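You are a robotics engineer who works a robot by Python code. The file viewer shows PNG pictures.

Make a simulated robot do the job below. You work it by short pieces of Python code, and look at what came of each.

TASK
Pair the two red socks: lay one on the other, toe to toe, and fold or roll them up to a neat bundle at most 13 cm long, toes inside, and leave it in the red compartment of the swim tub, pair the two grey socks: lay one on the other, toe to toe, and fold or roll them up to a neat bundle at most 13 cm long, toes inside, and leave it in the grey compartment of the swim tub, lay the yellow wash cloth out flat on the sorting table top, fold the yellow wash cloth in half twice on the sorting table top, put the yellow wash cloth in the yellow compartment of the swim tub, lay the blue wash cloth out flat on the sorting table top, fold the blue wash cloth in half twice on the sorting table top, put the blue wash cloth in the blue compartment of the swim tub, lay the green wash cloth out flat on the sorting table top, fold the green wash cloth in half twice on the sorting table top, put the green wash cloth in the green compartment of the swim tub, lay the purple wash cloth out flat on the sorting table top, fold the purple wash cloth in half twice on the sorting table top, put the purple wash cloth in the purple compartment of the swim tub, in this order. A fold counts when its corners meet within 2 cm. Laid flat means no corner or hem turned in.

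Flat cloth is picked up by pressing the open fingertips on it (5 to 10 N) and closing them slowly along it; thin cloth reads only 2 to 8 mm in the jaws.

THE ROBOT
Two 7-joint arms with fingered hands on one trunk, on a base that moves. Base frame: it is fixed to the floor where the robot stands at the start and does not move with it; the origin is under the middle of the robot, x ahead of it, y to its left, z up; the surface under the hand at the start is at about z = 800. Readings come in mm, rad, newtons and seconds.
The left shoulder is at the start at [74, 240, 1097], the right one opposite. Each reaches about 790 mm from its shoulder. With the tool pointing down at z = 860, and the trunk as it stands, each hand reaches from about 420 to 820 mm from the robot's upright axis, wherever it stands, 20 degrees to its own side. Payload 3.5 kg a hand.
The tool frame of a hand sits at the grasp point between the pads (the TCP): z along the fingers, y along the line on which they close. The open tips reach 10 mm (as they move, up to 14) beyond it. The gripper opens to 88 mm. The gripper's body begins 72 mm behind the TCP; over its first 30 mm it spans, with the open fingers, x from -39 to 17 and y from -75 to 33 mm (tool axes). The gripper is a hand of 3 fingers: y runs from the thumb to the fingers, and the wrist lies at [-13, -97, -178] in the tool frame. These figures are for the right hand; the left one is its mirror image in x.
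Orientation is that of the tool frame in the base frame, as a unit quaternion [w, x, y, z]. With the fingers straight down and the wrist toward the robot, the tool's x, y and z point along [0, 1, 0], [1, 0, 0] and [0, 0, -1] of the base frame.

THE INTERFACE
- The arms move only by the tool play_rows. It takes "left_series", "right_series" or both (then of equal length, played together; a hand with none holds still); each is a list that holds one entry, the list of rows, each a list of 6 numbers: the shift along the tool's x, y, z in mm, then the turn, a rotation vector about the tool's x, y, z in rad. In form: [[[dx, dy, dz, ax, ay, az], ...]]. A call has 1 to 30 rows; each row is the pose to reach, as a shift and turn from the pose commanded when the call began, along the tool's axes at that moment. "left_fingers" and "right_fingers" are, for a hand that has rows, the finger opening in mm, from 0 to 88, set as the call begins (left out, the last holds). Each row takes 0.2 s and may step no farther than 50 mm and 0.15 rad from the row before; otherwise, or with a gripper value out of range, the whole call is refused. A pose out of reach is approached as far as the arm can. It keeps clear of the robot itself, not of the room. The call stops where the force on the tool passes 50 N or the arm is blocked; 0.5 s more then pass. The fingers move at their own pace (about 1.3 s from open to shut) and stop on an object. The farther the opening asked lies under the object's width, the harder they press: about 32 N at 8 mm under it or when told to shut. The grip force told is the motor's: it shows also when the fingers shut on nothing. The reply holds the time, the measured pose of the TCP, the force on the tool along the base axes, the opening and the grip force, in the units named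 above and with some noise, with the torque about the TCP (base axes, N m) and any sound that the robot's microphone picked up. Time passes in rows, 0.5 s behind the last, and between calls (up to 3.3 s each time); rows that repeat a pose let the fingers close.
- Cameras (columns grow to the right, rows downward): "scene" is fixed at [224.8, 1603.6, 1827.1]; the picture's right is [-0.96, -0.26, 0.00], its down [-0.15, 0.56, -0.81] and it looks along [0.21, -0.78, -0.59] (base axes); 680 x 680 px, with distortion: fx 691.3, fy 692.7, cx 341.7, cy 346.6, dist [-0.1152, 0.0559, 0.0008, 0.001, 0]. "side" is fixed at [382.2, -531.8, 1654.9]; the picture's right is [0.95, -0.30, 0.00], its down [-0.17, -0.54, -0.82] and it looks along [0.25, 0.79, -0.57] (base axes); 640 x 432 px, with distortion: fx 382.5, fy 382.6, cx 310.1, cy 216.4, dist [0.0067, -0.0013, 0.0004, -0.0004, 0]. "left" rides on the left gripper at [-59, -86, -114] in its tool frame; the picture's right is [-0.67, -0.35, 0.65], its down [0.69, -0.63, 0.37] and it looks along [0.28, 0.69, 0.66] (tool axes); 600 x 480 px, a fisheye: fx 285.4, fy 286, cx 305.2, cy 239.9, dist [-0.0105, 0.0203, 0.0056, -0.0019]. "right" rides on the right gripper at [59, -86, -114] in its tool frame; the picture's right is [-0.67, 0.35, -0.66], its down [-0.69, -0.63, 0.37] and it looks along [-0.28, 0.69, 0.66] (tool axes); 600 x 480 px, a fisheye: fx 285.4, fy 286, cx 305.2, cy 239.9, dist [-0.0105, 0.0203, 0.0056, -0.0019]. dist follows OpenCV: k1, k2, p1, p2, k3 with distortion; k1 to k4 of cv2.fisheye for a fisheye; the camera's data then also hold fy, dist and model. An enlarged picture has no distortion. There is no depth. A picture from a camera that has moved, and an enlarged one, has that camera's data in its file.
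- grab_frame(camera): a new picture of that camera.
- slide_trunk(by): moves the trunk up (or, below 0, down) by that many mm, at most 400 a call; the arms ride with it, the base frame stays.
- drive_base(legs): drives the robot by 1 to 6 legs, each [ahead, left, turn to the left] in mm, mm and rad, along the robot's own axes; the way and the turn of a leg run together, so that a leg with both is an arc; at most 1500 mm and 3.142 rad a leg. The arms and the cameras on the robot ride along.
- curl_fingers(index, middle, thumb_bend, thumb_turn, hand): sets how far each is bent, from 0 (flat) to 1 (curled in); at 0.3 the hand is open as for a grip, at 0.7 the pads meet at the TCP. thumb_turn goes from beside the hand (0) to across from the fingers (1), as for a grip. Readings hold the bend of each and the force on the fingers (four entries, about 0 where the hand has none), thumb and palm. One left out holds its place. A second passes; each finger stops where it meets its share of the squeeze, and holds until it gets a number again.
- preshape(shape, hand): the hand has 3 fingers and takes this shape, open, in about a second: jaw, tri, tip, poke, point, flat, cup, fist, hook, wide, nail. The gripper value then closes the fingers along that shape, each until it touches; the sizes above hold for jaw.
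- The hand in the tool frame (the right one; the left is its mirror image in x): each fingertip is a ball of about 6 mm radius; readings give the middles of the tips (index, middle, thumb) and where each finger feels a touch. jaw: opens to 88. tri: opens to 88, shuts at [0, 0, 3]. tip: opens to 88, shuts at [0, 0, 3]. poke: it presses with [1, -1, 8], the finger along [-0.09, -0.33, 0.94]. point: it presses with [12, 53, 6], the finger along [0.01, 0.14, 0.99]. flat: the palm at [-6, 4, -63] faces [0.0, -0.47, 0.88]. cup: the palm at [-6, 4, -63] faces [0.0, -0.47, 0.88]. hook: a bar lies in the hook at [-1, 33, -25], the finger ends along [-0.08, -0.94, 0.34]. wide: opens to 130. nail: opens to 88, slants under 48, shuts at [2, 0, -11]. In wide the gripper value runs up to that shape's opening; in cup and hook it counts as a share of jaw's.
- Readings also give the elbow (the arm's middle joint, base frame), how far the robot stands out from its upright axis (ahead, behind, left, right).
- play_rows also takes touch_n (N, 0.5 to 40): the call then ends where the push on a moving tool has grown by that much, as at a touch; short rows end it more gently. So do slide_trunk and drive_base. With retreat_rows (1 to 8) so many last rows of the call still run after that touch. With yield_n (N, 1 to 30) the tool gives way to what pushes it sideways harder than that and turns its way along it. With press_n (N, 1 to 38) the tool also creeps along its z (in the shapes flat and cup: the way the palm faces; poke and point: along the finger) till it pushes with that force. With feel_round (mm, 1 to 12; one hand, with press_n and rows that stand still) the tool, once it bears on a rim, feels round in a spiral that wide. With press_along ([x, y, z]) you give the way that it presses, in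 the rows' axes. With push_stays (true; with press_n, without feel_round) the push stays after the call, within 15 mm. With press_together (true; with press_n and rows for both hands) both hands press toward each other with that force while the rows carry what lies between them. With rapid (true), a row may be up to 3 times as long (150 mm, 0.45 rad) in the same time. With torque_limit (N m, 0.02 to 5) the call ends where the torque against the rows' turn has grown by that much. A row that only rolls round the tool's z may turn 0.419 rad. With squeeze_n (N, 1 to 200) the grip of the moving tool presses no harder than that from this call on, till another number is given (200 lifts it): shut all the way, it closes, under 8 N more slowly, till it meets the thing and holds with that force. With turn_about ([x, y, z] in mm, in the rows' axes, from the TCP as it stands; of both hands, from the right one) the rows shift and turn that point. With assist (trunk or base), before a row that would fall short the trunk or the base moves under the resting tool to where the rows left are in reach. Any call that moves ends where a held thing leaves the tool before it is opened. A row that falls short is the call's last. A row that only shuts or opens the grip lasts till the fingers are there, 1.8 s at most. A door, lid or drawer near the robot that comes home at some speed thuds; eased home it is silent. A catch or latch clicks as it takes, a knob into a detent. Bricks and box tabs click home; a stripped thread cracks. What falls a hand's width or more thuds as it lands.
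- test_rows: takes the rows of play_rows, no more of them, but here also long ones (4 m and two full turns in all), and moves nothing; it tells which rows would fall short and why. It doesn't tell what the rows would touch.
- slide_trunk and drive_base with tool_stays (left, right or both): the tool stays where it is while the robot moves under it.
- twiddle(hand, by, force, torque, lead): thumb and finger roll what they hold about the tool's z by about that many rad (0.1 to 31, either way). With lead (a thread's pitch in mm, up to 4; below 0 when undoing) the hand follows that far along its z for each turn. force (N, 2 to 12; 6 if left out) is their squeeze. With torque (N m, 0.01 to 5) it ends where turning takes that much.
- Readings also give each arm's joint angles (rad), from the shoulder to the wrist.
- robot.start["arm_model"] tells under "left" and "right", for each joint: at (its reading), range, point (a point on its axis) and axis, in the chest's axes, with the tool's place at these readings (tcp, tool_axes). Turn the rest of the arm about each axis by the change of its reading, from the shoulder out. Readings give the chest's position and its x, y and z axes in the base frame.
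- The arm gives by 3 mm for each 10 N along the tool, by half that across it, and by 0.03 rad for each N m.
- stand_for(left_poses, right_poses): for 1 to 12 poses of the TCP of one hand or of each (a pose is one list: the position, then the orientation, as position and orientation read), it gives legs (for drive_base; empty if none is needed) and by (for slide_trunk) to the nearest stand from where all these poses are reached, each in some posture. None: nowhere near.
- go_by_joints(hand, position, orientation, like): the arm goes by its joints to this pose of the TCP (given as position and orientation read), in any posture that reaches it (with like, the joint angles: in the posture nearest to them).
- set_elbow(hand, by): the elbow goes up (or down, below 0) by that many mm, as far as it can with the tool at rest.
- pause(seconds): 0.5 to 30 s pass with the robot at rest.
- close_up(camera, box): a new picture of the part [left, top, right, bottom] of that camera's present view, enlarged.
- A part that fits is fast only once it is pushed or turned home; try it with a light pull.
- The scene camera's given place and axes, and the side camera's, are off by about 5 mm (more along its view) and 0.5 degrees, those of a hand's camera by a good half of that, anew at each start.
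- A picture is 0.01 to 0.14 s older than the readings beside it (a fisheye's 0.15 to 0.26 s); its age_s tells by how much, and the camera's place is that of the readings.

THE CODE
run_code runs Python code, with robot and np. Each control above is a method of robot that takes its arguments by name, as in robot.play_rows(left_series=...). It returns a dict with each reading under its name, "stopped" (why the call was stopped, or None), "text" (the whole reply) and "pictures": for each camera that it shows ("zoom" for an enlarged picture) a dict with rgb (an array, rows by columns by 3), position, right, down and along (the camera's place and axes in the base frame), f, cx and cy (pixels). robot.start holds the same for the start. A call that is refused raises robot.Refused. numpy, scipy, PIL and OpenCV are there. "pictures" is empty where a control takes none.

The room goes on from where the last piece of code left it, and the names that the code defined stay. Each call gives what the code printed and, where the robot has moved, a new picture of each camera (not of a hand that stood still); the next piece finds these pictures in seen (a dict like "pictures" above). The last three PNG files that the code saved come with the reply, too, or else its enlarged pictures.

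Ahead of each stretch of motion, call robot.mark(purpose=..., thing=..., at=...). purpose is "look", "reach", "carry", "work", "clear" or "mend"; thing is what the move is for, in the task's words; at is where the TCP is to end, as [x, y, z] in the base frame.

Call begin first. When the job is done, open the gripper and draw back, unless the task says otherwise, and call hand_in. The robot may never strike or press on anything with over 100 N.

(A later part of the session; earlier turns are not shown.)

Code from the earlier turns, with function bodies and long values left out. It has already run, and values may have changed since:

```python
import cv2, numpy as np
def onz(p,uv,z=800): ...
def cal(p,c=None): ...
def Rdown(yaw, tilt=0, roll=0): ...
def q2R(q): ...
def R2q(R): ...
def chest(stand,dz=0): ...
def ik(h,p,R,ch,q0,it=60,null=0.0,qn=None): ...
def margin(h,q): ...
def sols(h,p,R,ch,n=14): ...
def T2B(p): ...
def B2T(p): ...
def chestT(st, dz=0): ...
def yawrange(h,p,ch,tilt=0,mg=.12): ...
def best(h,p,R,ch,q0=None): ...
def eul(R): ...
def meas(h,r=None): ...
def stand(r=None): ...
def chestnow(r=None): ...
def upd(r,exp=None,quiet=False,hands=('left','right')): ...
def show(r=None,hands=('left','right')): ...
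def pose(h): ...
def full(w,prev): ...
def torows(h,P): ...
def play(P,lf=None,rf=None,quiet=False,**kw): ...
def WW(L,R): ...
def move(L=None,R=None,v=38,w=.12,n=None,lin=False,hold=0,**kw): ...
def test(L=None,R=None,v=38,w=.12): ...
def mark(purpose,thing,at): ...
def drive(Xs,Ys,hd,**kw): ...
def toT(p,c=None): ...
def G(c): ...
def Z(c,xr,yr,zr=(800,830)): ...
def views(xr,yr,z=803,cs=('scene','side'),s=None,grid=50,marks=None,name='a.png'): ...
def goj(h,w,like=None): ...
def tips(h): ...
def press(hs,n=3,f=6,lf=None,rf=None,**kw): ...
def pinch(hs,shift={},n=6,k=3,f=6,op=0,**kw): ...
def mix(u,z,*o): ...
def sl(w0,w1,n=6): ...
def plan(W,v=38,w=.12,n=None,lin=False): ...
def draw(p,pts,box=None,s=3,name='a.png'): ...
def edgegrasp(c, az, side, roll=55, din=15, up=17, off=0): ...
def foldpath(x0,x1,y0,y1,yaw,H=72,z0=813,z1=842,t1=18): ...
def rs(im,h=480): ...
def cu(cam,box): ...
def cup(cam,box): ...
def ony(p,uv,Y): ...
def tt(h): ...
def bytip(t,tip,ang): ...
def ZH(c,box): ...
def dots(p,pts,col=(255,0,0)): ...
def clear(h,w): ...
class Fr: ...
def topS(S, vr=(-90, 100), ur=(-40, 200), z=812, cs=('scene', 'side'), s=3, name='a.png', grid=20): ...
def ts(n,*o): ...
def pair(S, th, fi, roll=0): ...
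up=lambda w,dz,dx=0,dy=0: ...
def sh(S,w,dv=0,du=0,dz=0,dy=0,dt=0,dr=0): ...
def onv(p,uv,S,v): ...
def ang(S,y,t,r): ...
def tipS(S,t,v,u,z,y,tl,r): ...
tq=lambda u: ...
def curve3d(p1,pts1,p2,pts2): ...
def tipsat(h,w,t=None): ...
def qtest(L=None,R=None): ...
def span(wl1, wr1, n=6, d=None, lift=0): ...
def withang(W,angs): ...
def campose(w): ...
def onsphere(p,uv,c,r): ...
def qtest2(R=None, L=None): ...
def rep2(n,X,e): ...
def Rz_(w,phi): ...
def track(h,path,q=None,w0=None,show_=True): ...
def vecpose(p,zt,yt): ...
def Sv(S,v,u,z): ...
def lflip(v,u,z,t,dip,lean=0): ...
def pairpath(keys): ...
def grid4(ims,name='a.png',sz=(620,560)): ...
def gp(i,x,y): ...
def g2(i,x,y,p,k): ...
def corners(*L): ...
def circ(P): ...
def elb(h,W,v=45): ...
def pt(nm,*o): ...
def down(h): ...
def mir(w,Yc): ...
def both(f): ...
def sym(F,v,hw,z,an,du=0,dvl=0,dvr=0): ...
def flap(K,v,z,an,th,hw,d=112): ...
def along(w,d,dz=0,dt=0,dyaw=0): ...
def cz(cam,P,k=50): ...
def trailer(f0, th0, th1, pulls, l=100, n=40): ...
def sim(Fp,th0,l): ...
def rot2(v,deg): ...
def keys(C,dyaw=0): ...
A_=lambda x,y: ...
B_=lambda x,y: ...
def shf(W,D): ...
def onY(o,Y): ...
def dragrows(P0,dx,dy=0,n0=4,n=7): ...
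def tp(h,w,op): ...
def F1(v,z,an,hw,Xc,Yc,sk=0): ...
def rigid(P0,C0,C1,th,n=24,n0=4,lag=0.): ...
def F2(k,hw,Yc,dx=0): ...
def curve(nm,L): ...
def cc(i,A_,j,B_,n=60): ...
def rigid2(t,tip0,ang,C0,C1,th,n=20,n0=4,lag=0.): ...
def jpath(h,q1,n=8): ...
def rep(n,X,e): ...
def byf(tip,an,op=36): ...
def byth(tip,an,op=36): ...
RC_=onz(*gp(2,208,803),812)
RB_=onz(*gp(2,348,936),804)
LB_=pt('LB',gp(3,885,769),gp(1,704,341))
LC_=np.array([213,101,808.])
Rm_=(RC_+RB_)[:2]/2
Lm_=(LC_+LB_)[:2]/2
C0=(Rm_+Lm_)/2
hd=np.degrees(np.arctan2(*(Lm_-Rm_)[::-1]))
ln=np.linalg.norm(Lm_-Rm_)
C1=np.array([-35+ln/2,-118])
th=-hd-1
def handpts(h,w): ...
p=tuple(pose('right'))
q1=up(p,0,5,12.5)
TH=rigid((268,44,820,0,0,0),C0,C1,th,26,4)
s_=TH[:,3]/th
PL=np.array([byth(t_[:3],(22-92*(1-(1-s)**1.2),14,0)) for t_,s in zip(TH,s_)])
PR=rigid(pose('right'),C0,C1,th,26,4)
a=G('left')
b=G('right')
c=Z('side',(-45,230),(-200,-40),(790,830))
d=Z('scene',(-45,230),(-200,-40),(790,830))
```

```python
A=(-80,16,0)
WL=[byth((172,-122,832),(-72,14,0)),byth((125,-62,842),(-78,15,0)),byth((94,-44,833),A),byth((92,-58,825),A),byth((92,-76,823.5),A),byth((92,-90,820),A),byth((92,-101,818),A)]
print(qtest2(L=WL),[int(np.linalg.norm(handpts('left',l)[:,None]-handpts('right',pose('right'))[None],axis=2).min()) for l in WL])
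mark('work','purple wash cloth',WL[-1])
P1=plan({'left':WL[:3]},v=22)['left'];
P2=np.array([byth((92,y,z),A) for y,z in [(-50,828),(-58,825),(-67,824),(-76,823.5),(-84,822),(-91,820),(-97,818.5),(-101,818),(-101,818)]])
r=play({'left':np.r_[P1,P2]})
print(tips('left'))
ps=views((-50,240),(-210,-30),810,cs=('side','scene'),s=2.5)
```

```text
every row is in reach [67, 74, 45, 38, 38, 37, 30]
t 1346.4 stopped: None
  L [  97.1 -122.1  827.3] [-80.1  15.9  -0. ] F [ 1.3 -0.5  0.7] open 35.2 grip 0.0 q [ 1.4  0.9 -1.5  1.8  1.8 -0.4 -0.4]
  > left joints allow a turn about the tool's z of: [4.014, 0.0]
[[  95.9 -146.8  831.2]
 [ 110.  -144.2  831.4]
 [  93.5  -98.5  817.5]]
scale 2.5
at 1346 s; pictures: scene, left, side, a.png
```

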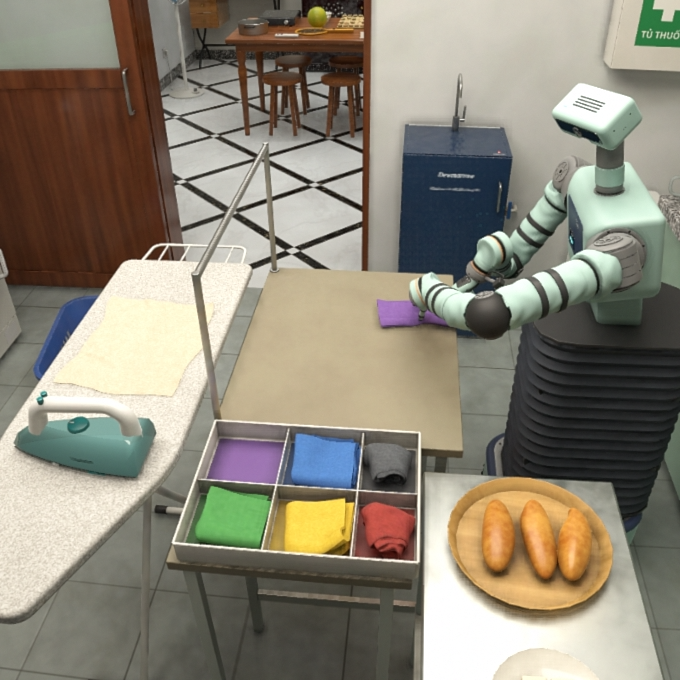

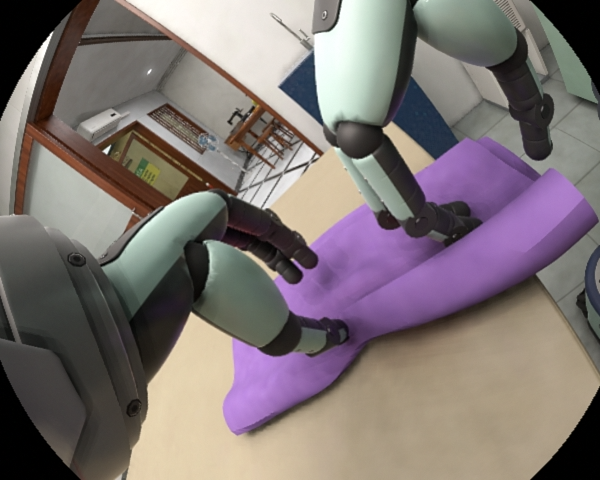

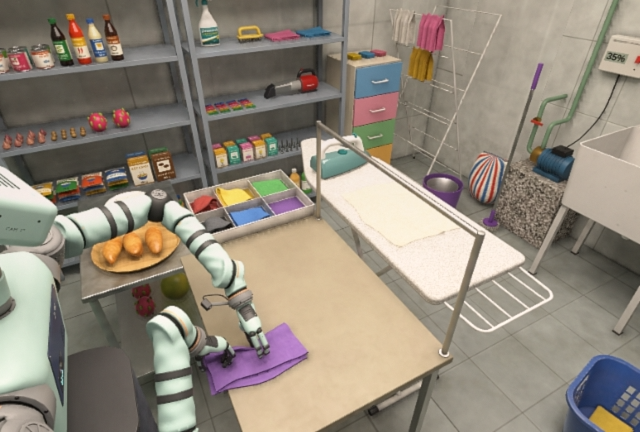

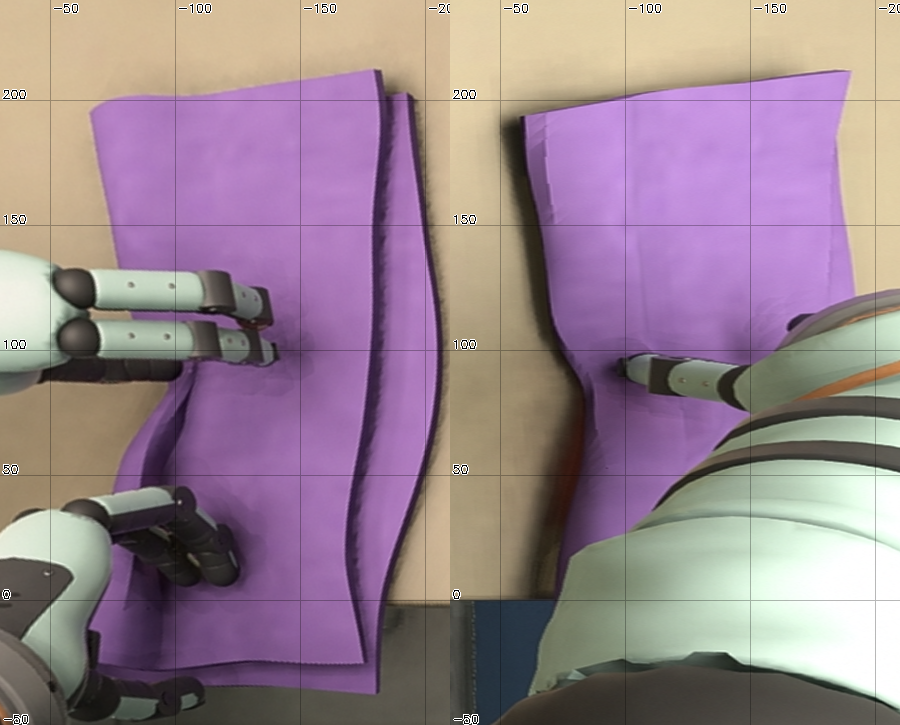

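```python
a=G('left');b=G('right');c=Z('side',(-45,230),(-210,-50),(790,840));d=Z('scene',(-45,230),(-200,-40),(790,840))
grid4([a,b,c,d]);KS=[min(620/p['rgb'].shape[1],560/p['rgb'].shape[0]) for p in (a,b,c,d)]
```

```text
k 1.033 (480, 600, 3)
k 1.033 (480, 600, 3)
k 0.969 (435, 640, 3)
k 0.824 (680, 680, 3)
at 1346 s; pictures: a.png
```

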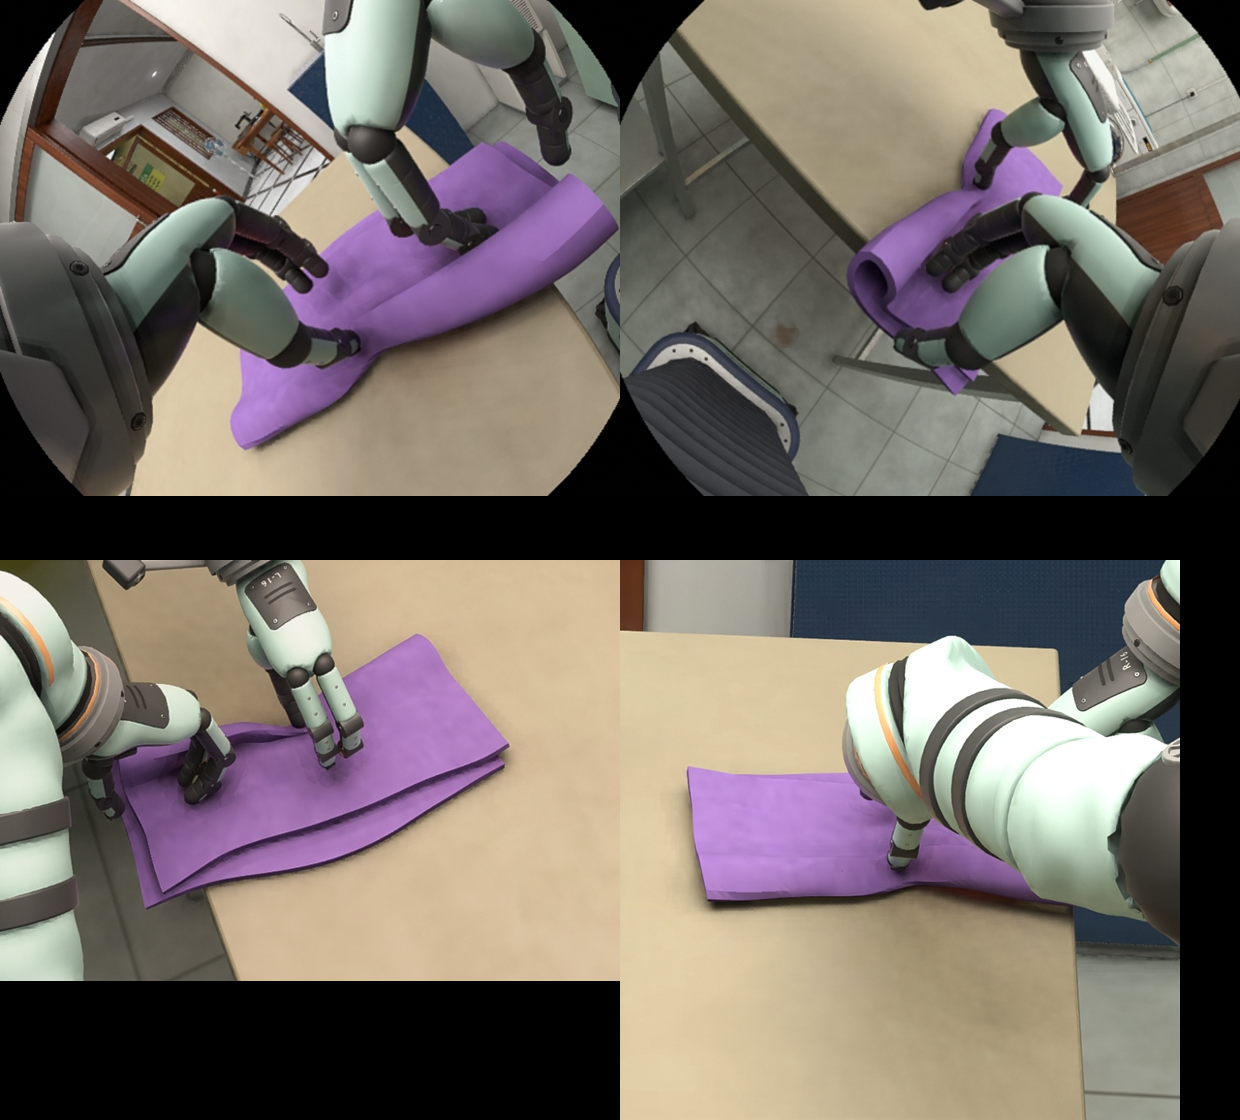

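```python
P2=np.array([byth((92,y,z),A) for y,z in [(-97,817.5),(-90,818),(-82,819.5),(-74,821),(-66,822.5),(-58,824),(-50,827),(-42,833),(-36,842),(-36,842)]])
mark('mend','purple wash cloth',P2[-1])
r=play({'left':P2})
a=G('left');b=G('right');c=Z('side',(-45,230),(-210,-50),(790,840));d=Z('scene',(-45,230),(-200,-40),(790,840))
grid4([a,b,c,d]);KS=[min(620/p['rgb'].shape[1],560/p['rgb'].shape[0]) for p in (a,b,c,d)]
```

```text
t 1349.3 stopped: None
  L [ 94.8 -59.5 850. ] [-80.1  16.    0. ] F [ 0.3  0.5 -0.4] open 36.2 grip 0.1 q [ 1.3  1.1 -1.4  1.9  2.1 -0.5 -0.6]
  > left joints allow a turn about the tool's z of: [4.014, -0.175]
k 1.033 (480, 600, 3)
k 1.033 (480, 600, 3)
k 0.969 (435, 640, 3)
k 0.824 (680, 680, 3)
at 1349 s; pictures: scene, left, side, a.png
```

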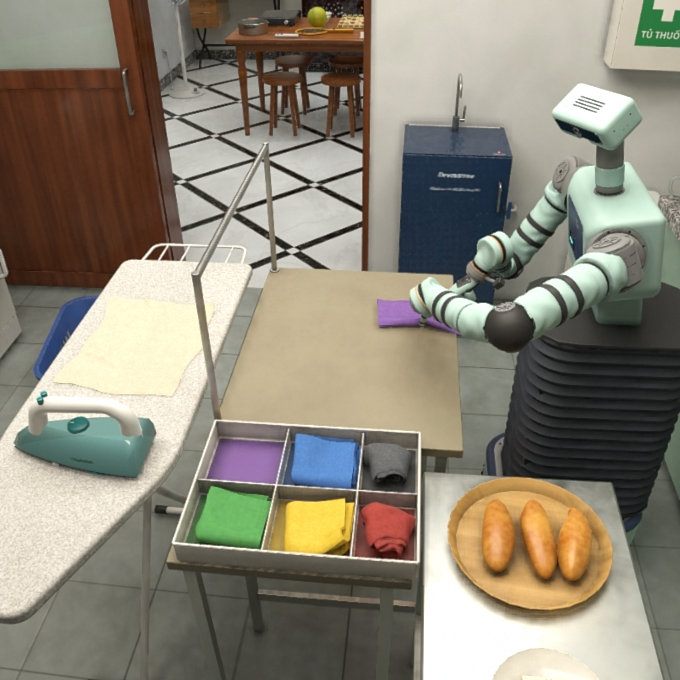

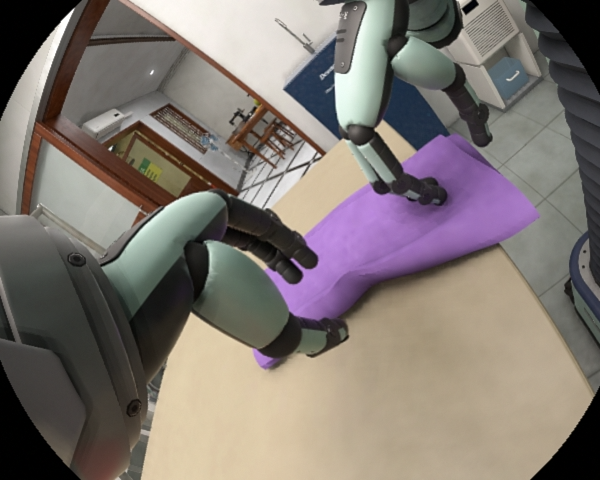

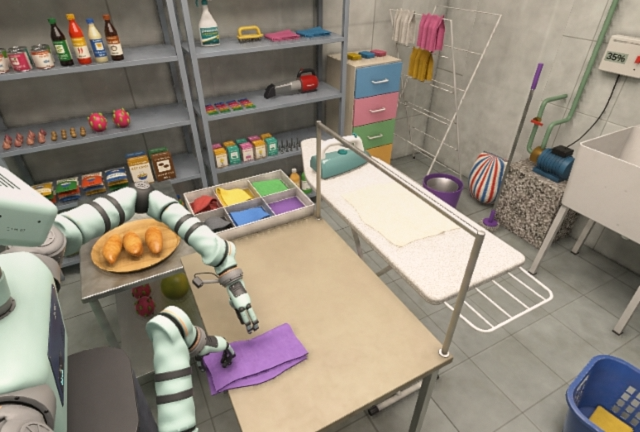

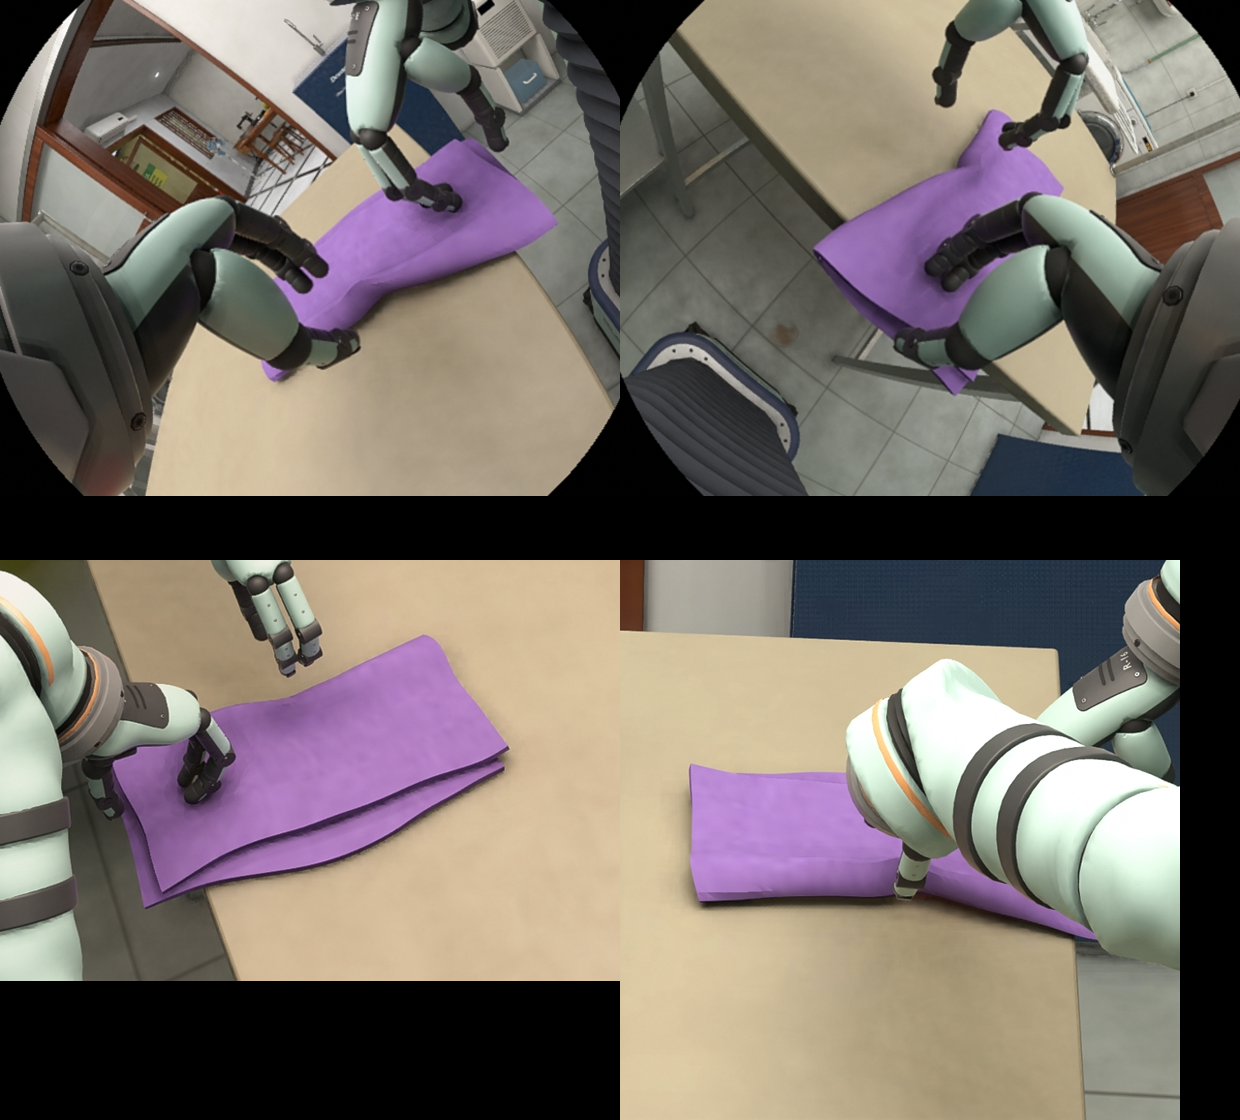

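```python
NB=pt('near bottom',gp(1,955,394),gp(2,146,907));NT=pt('near top',gp(1,976,377),gp(2,163,891));NC=pt('near crease',gp(1,814,248),gp(0,557,224))
FT=pt('far top',gp(2,508,746),gp(3,690,765));print('far bottom',onz(*gp(2,503,766),805).round());FC=pt('far crease',gp(3,700,901),gp(0,272,381))
ps=views((-50,240),(-220,-30),810,cs=('side','scene','right','left'),s=2.2)
```

```text
near bottom [ -36. -173.  798.] [0.7, 0.7]
near top [ -23. -173.  809.] [1.8, 1.8]
near crease [-27. -50. 801.] [1.7, 1.7]
far top [ 210. -185.  814.] [0.1, 0.1]
far bottom [ 203. -191.  805.]
far crease [197. -64. 805.] [0.3, 0.3]
scale 2.2
at 1349 s; pictures: a.png
```

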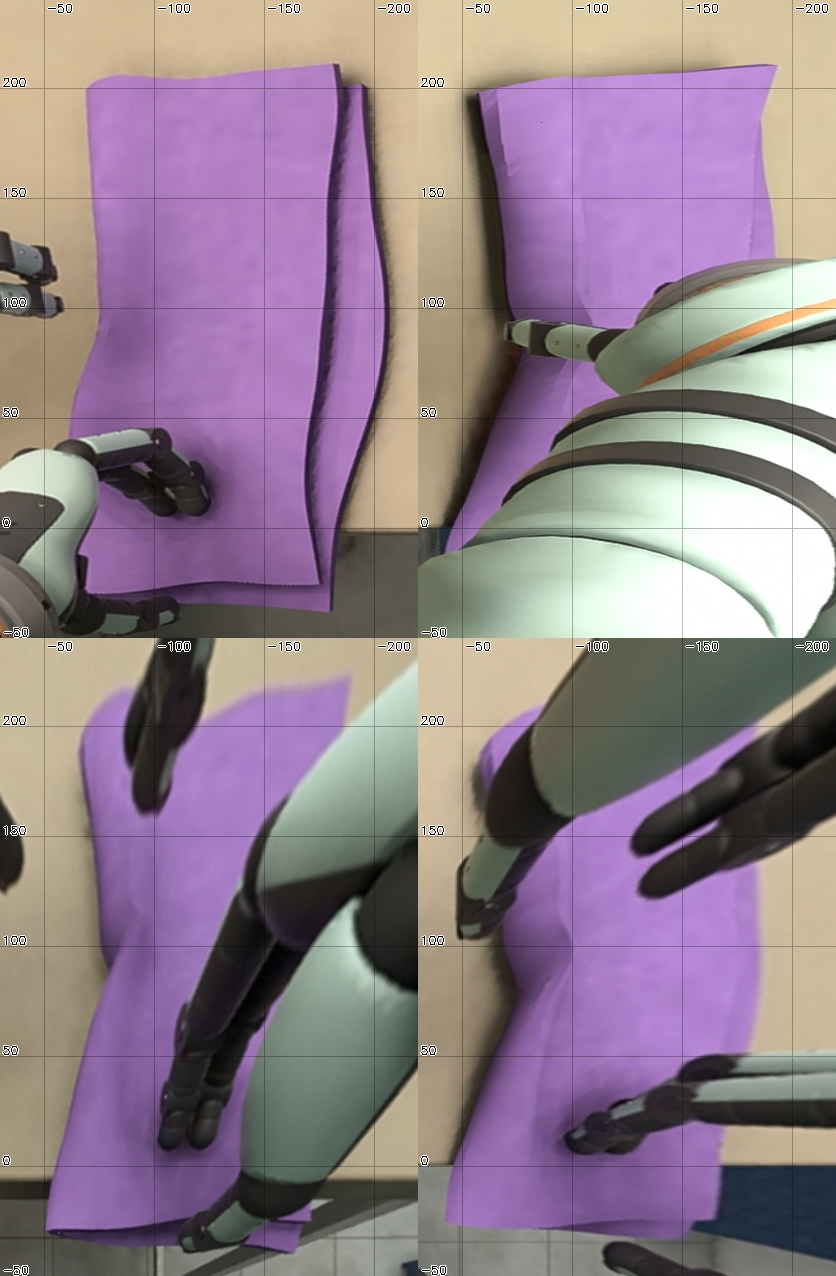

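```python
eR=-173;eL=-50
WR=[(-13,-120,838,15,-6,0),(-12,-160,836,48,2,0),(-11,eR+4,822,60,10,0),(-13,eR+7,808,72,30,0),(-11,eR+24,805,77,38,0)]
WL=[(80,-48,854,-78,16,0),(25,-40,848,-72,17,0),(-13,eL-3,825,-68,19,0),(-14,eL-8,808,-73,31,0),(-12,eL-25,805,-77,38,0)]
P=plan({'left':WL,'right':WR},v=20,w=.12)
print(len(P['left']),[int(np.linalg.norm(handpts('left',l)[:,None]-handpts('right',r_)[None],axis=2).min()) for l,r_ in zip(P['left'][::2],P['right'][::2])])
tx=robot.test_rows(left_series=[torows('left',P['left'][:30])],right_series=[torows('right',P['right'][:30])])['text'][:160];print(tx);elb('left',WL)
assert 'every row' in tx
mark('reach','purple wash cloth',WR[-1])
r=play({h:np.r_[p,p[-1:]] for h,p in P.items()},lf=50,rf=50)
print(tips('left'),tips('right'),B2T(r['left_elbow']))
a=cz('left',(-12,-70,805),80);b=cz('right',(-12,-152,805),80);c=Z('side',(-45,60),(-200,-40),(780,840));d=Z('scene',(-45,230),(-200,-40),(790,840))
grid4([a,b,c,d]);KS=[min(620/p['rgb'].shape[1],560/p['rgb'].shape[0]) for p in (a,b,c,d)]
```

```text
16 [39, 34, 28, 30, 29, 24, 30, 18]
every row is in reach
left fingertips at the last pose, as now bent (base frame): [[317.0, 95.0, 817.0], [330.0, 101.0, 817.0], [307.0, 134.0, 788.0]]
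right fin
left elbow lowest [-238.  318.  891.    0.] end [-238.  318.  891.    0.] maxerr 0.0 q [ 0.3  0.8 -0.6  2.1  1.8 -0.6 -0.8]
t 1353.2 stopped: None
  L [-12.1 -75.3 804.5] [-77.3  37.5   0.2] F [-0.6  0.7  0.1] open 48.0 grip 0.0 q [ 0.9  1.1 -1.4  2.1  0.5  0.1  0.3]
  R [ -10.3 -149.2  807.2] [76.8 38.3 -0.1] F [-0.5 -0.9  0.1] open 50.2 grip 0.1 q [ 0.4  0.8 -0.7  2.1  1.8 -0.6 -0.8]
  > left joints allow a turn about the tool's z of: [2.967, -1.745] | right joints allow a turn about the tool's z of: [1.396, -5.76]
[[ -12.  -101.3  820.1]
 [   2.2  -98.9  820.7]
 [ -17.1  -52.5  784.5]] [[  -9.4 -121.9  823.5]
 [   5.6 -125.6  823.9]
 [ -15.1 -171.4  786.1]] [-131.5  354.7 1009.4]
k 0.933 (600, 600, 3)
k 0.933 (600, 600, 3)
k 0.969 (435, 640, 3)
k 0.824 (680, 680, 3)
at 1353 s; pictures: scene, right, left, side, a.png
```

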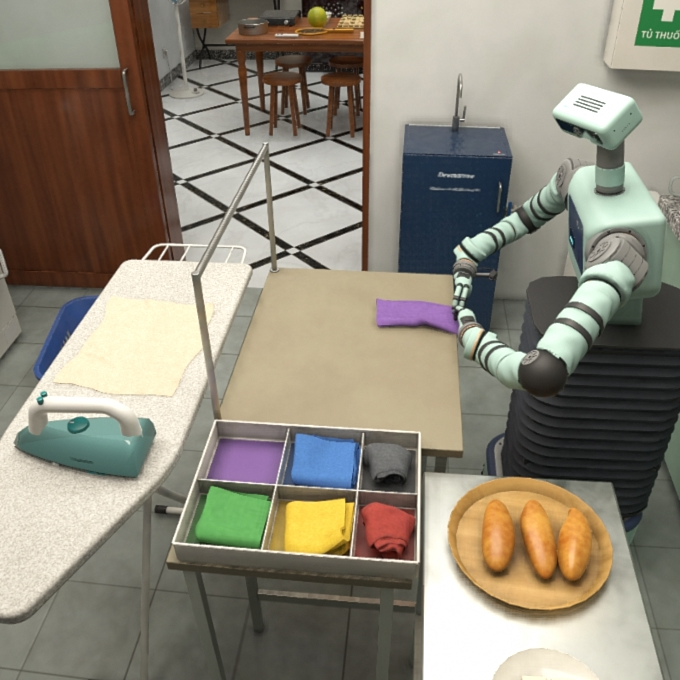

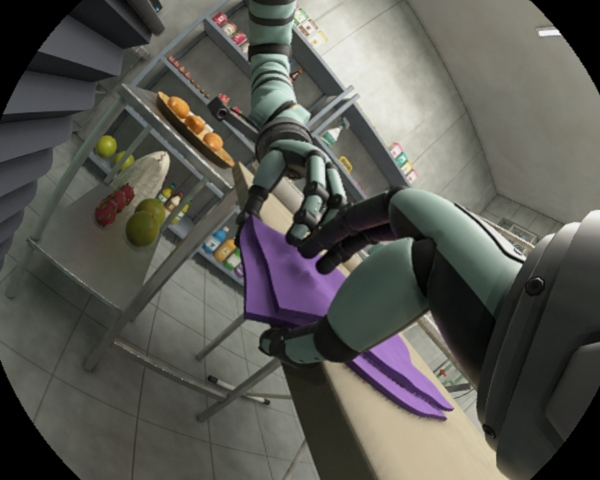

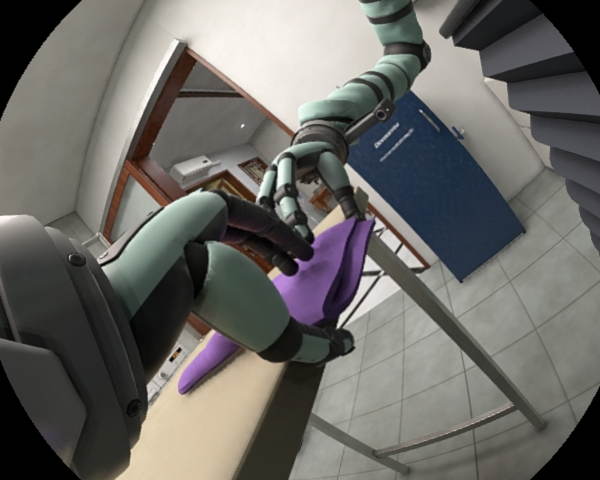

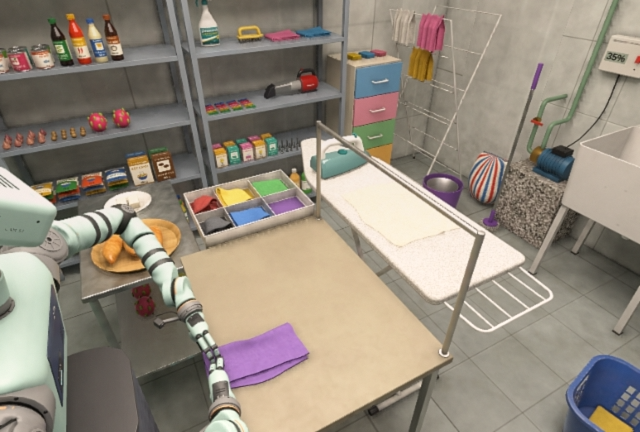

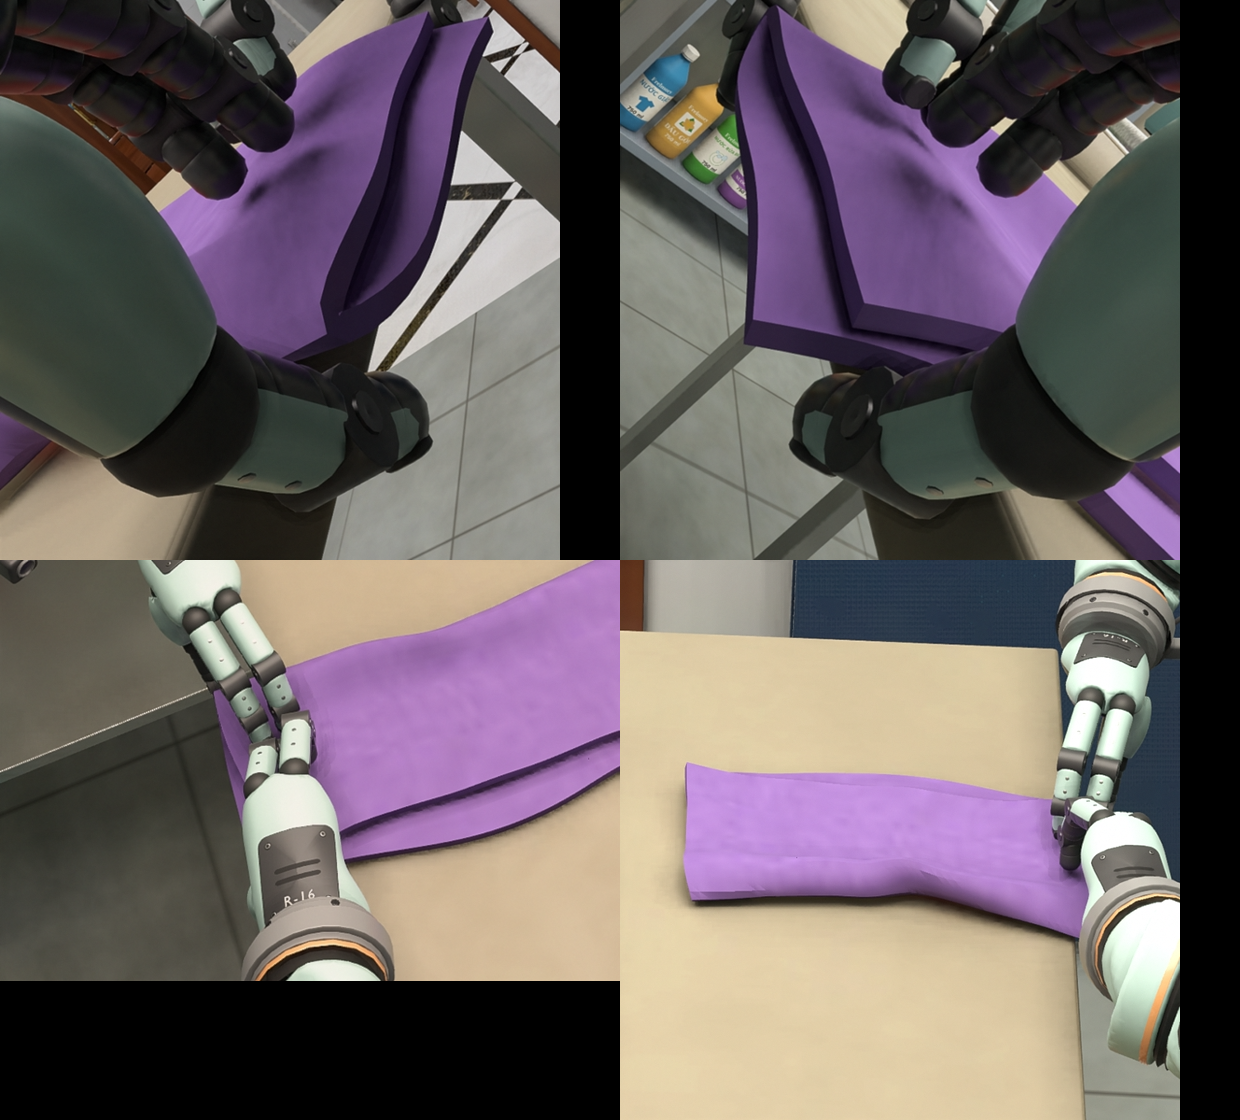

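```python
NT=pt('near top',gp(0,422,13),gp(1,866,304));NB=pt('near bottom',gp(0,482,18),gp(1,752,320));NC=pt('crease',gp(0,326,325),gp(1,774,8))
FT=onz(*gp(3,687,763),814);FC=onz(*gp(3,693,899),805);print(FT.round(),FC.round())
K2=[(-6,848,-66,34,-22),(35,882,-35,20,-48),(105,893,8,-6,-58),(143,882,38,-26,-41),(164,865,55,-37,-24),(177,850,64,-42,-11),(188,836,67,-42,0)]
YC=[-112,-114,-118,-122,-124,-125,-125];HW=[37,37,37.5,38,39,40,41]
W=[F2(k,hw,yc) for k,hw,yc in zip(K2,HW,YC)];WL2=[w[0] for w in W];WR2=[w[1] for w in W]
print(qtest2(L=[up(WL[-1],12)]+WL2,R=[up(WR[-1],12)]+WR2))
```

```text
near top [ -25. -171.  802.] [0.7, 0.7]
near bottom [ -36. -170.  790.] [0.4, 0.4]
crease [-25. -48. 801.] [1.5, 1.5]
[ 212. -187.  814.] [201. -66. 805.]
every row is in reach
at 1353 s; pictures: scene, side
```

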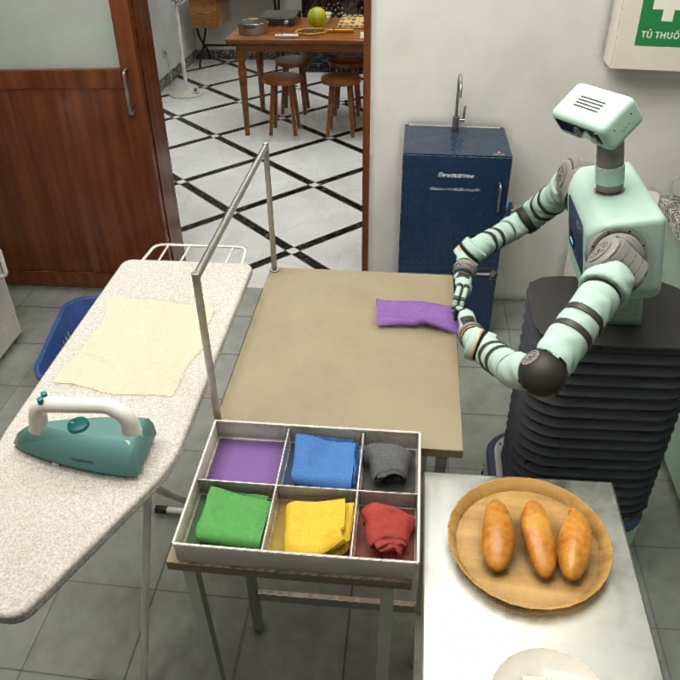

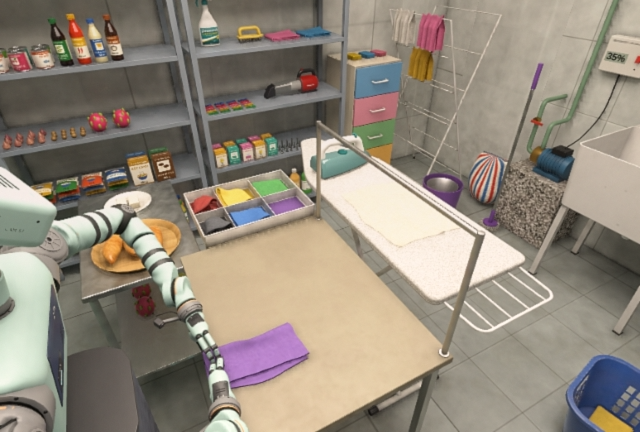

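```python
S=[(2,0),(5,.5),(8,1),(11,1.5),(12,2),(12,2),(12,2),(12,2),(12,2)]
r=play({'left':np.array([up(WL[-1],dz,dx) for dz,dx in S],float),'right':np.array([up(WR[-1],dz,dx*.5,.5) for dz,dx in S],float)},lf=0,rf=0)
a=cz('left',(-12,-70,815),80);b=cz('right',(-12,-152,815),80);c=Z('side',(-45,230),(-210,-40),(790,840));d=Z('scene',(-45,230),(-200,-40),(790,840))
grid4([a,b,c,d]);KS=[min(620/p['rgb'].shape[1],560/p['rgb'].shape[0]) for p in (a,b,c,d)]
```

```text
t 1355.5 stopped: None
  L [ -9.7 -76.3 816.9] [-77.3  37.7   0.1] F [ 0.1 -2.6  1.6] open 0.0 grip 32.3 q [ 0.9  1.1 -1.4  2.1  0.6  0.1  0.3]
  R [ -10.5 -147.6  817.3] [76.8 38.4 -0.1] F [0.4 2.7 1.7] open 0.3 grip 32.1 q [ 0.4  0.8 -0.7  2.1  1.8 -0.6 -0.8]
  > left joints allow a turn about the tool's z of: [3.142, -1.745] | right joints allow a turn about the tool's z of: [1.396, -5.76]
k 0.933 (600, 600, 3)
k 0.933 (600, 600, 3)
k 0.969 (435, 640, 3)
k 0.824 (680, 680, 3)
at 1356 s; pictures: scene, right, left, side, a.png
```

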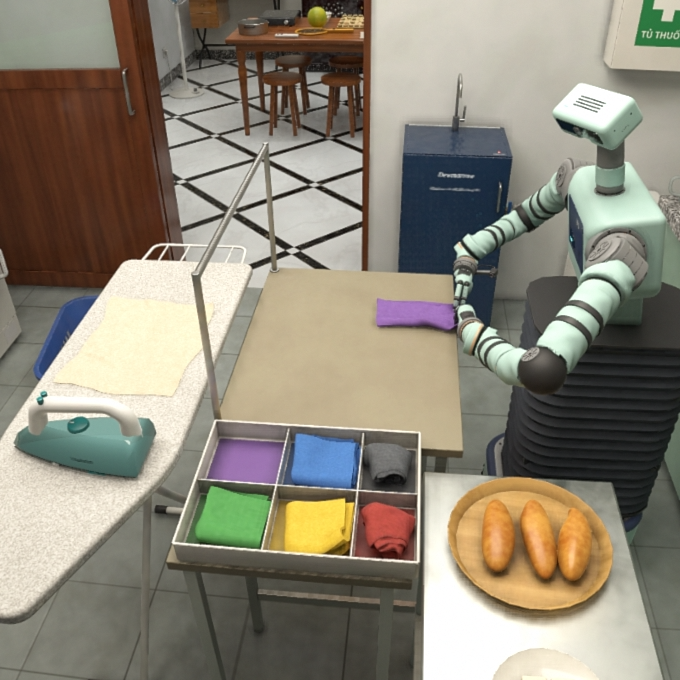

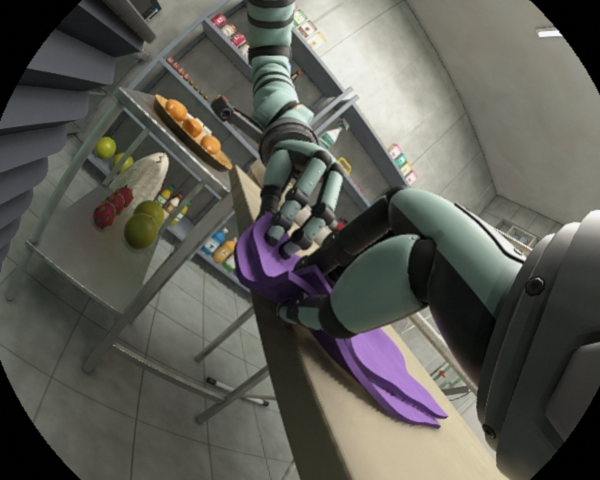

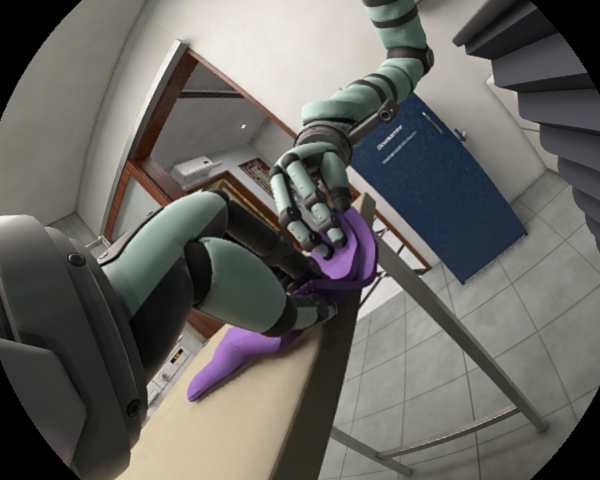

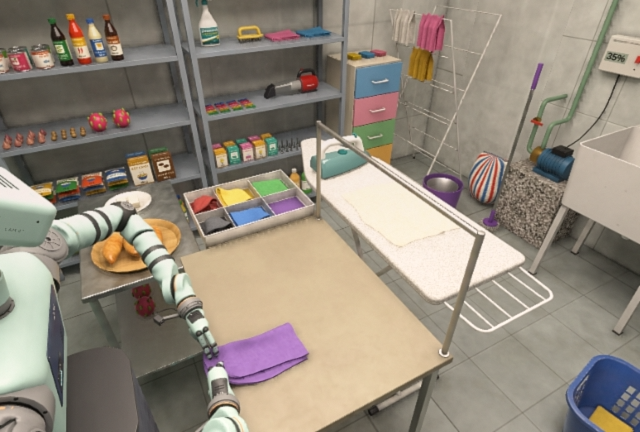

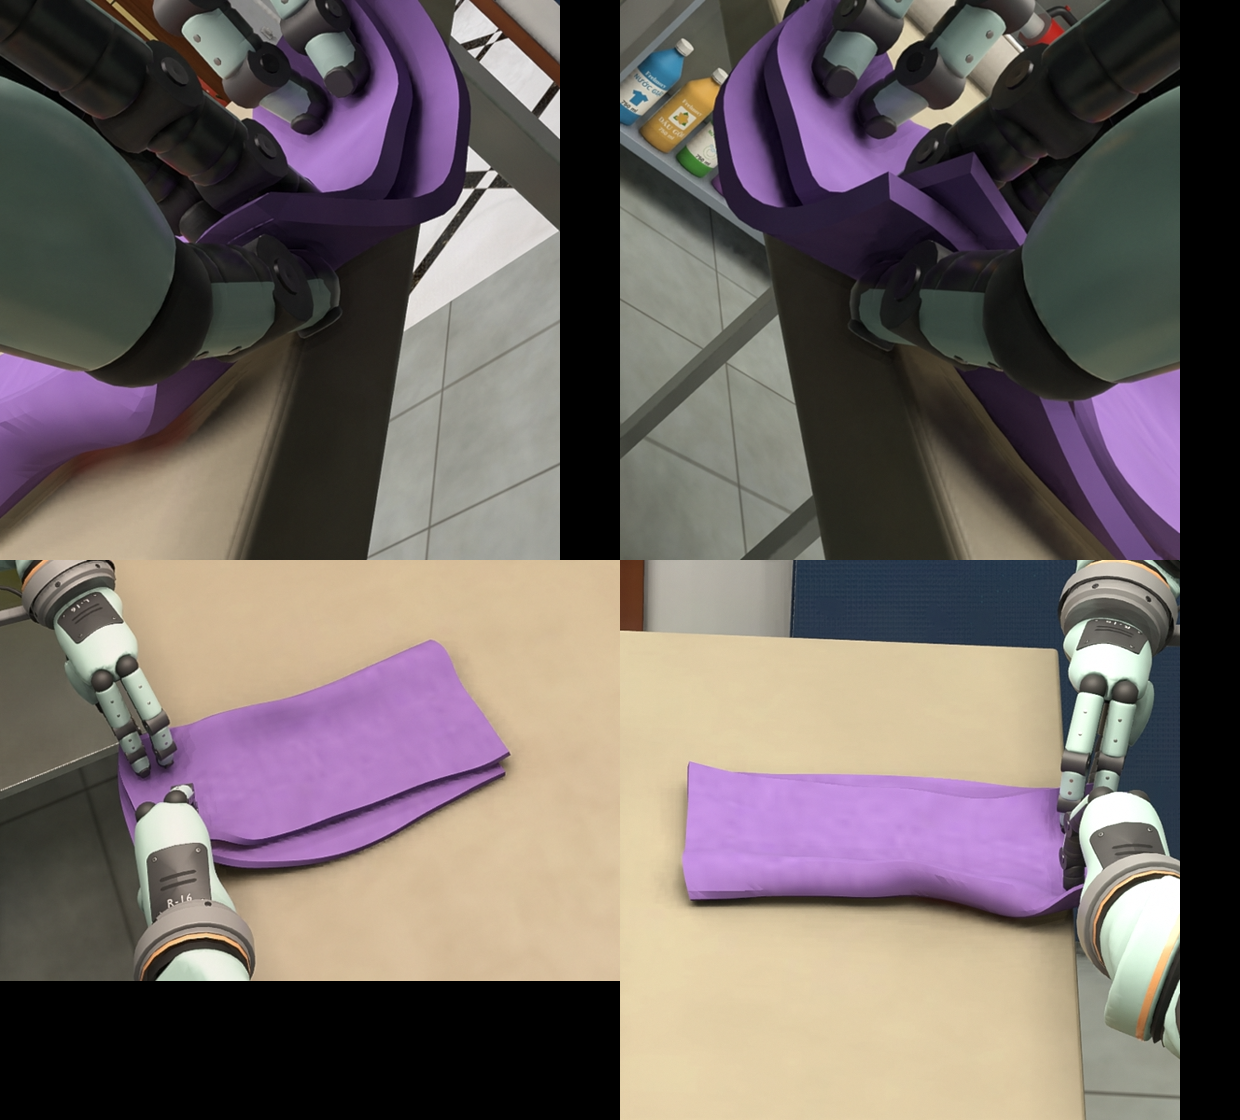

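```python
FT=pt('FT',gp(2,510,753),gp(3,689,762));FB=onz(*gp(2,504,772),805);FC=onz(*gp(3,691,899),805);print(FB.round(),FC.round())
K2=[(-5,848,-66,34,-22),(34,880,-35,20,-48),(103,890,8,-6,-58),(141,881,40,-27,-41),(162,865,58,-39,-24),(175,851,68,-44,-11)]
YC=[-113,-116,-122,-127,-129,-130];HW=[35,35,35,35.5,36,36]
W=[F2(k,hw,yc) for k,hw,yc in zip(K2,HW,YC)];WL2=[w[0] for w in W];WR2=[w[1] for w in W]
P=plan({'left':WL2,'right':WR2},v=22,w=.12);print(len(P['left']))
print([int(np.linalg.norm(handpts('left',l)[:,None]-handpts('right',r_)[None],axis=2).min()) for l,r_ in zip(P['left'][::2],P['right'][::2])])
print([int(np.linalg.norm(handpts('left',l)[-2]-handpts('right',r_)[-2])) for l,r_ in zip(P['left'][::2],P['right'][::2])])
print(robot.test_rows(left_series=[torows('left',P['left'][:30])],right_series=[torows('right',P['right'][:30])])['text'][:300])
```

```text
FT [ 211. -188.  814.] [0.1, 0.1]
[ 203. -193.  805.] [202. -66. 805.]
27
[11, 11, 13, 21, 33, 48, 67, 77, 61, 45, 34, 30, 30, 30]
[317, 321, 314, 300, 275, 247, 219, 190, 159, 122, 94, 86, 88, 88]
every row is in reach
left fingertips at the last pose, as now bent (base frame): [[508.0, 127.0, 848.0], [494.0, 130.0, 842.0], [500.0, 120.0, 856.0]]
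right fingertips at the last pose, as now bent (base frame): [[519.0, 61.0, 846.0], [507.0, 55.0, 842.0], [508.0, 67.0, 856.0]]
at 1356 s; pictures: scene, side
```

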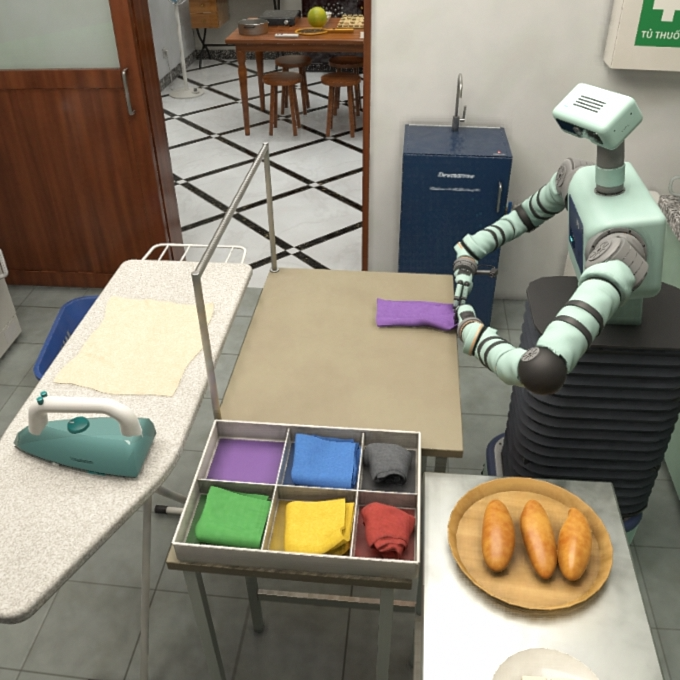

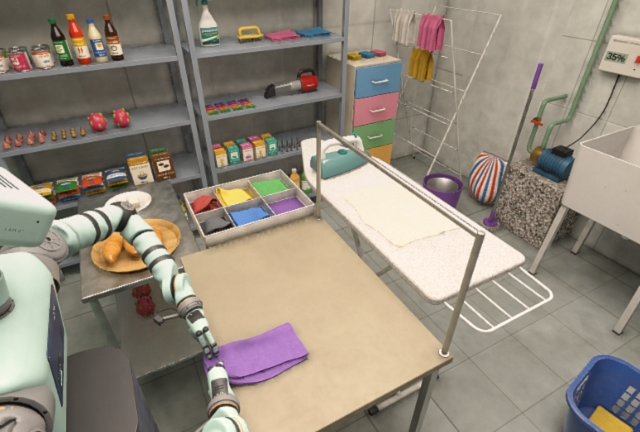

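```python
mark('work','purple wash cloth',WR2[-1])
r=play(P)
a=G('left');b=G('right');c=Z('side',(60,230),(-210,-50),(800,860));d=Z('scene',(60,230),(-200,-50),(800,860))
grid4([a,b,c,d]);KS=[min(620/p['rgb'].shape[1],560/p['rgb'].shape[0]) for p in (a,b,c,d)]
```

```text
t 1362.3 stopped: None
  L [174.5 -93.6 853.2] [ 67.8 -43.8 -11.1] F [-0.1  0.1  0. ] open 0.0 grip 32.1 q [ 1.   0.3 -0.5  1.5  1.6 -2.3  3. ]
  R [ 173.  -166.9  849.1] [-68.3 -44.1  10.5] F [0.1 1.6 0. ] open 0.3 grip 32.1 q [ 1.   0.4 -0.5  1.5  1.7 -2.2  2.9]
  > left joints allow a turn about the tool's z of: [3.491, 0.0] | right joints allow a turn about the tool's z of: [0.0, -3.491]
k 1.033 (480, 600, 3)
k 1.033 (480, 600, 3)
k 0.969 (435, 640, 3)
k 0.824 (680, 680, 3)
at 1362 s; pictures: scene, right, left, side, a.png
```

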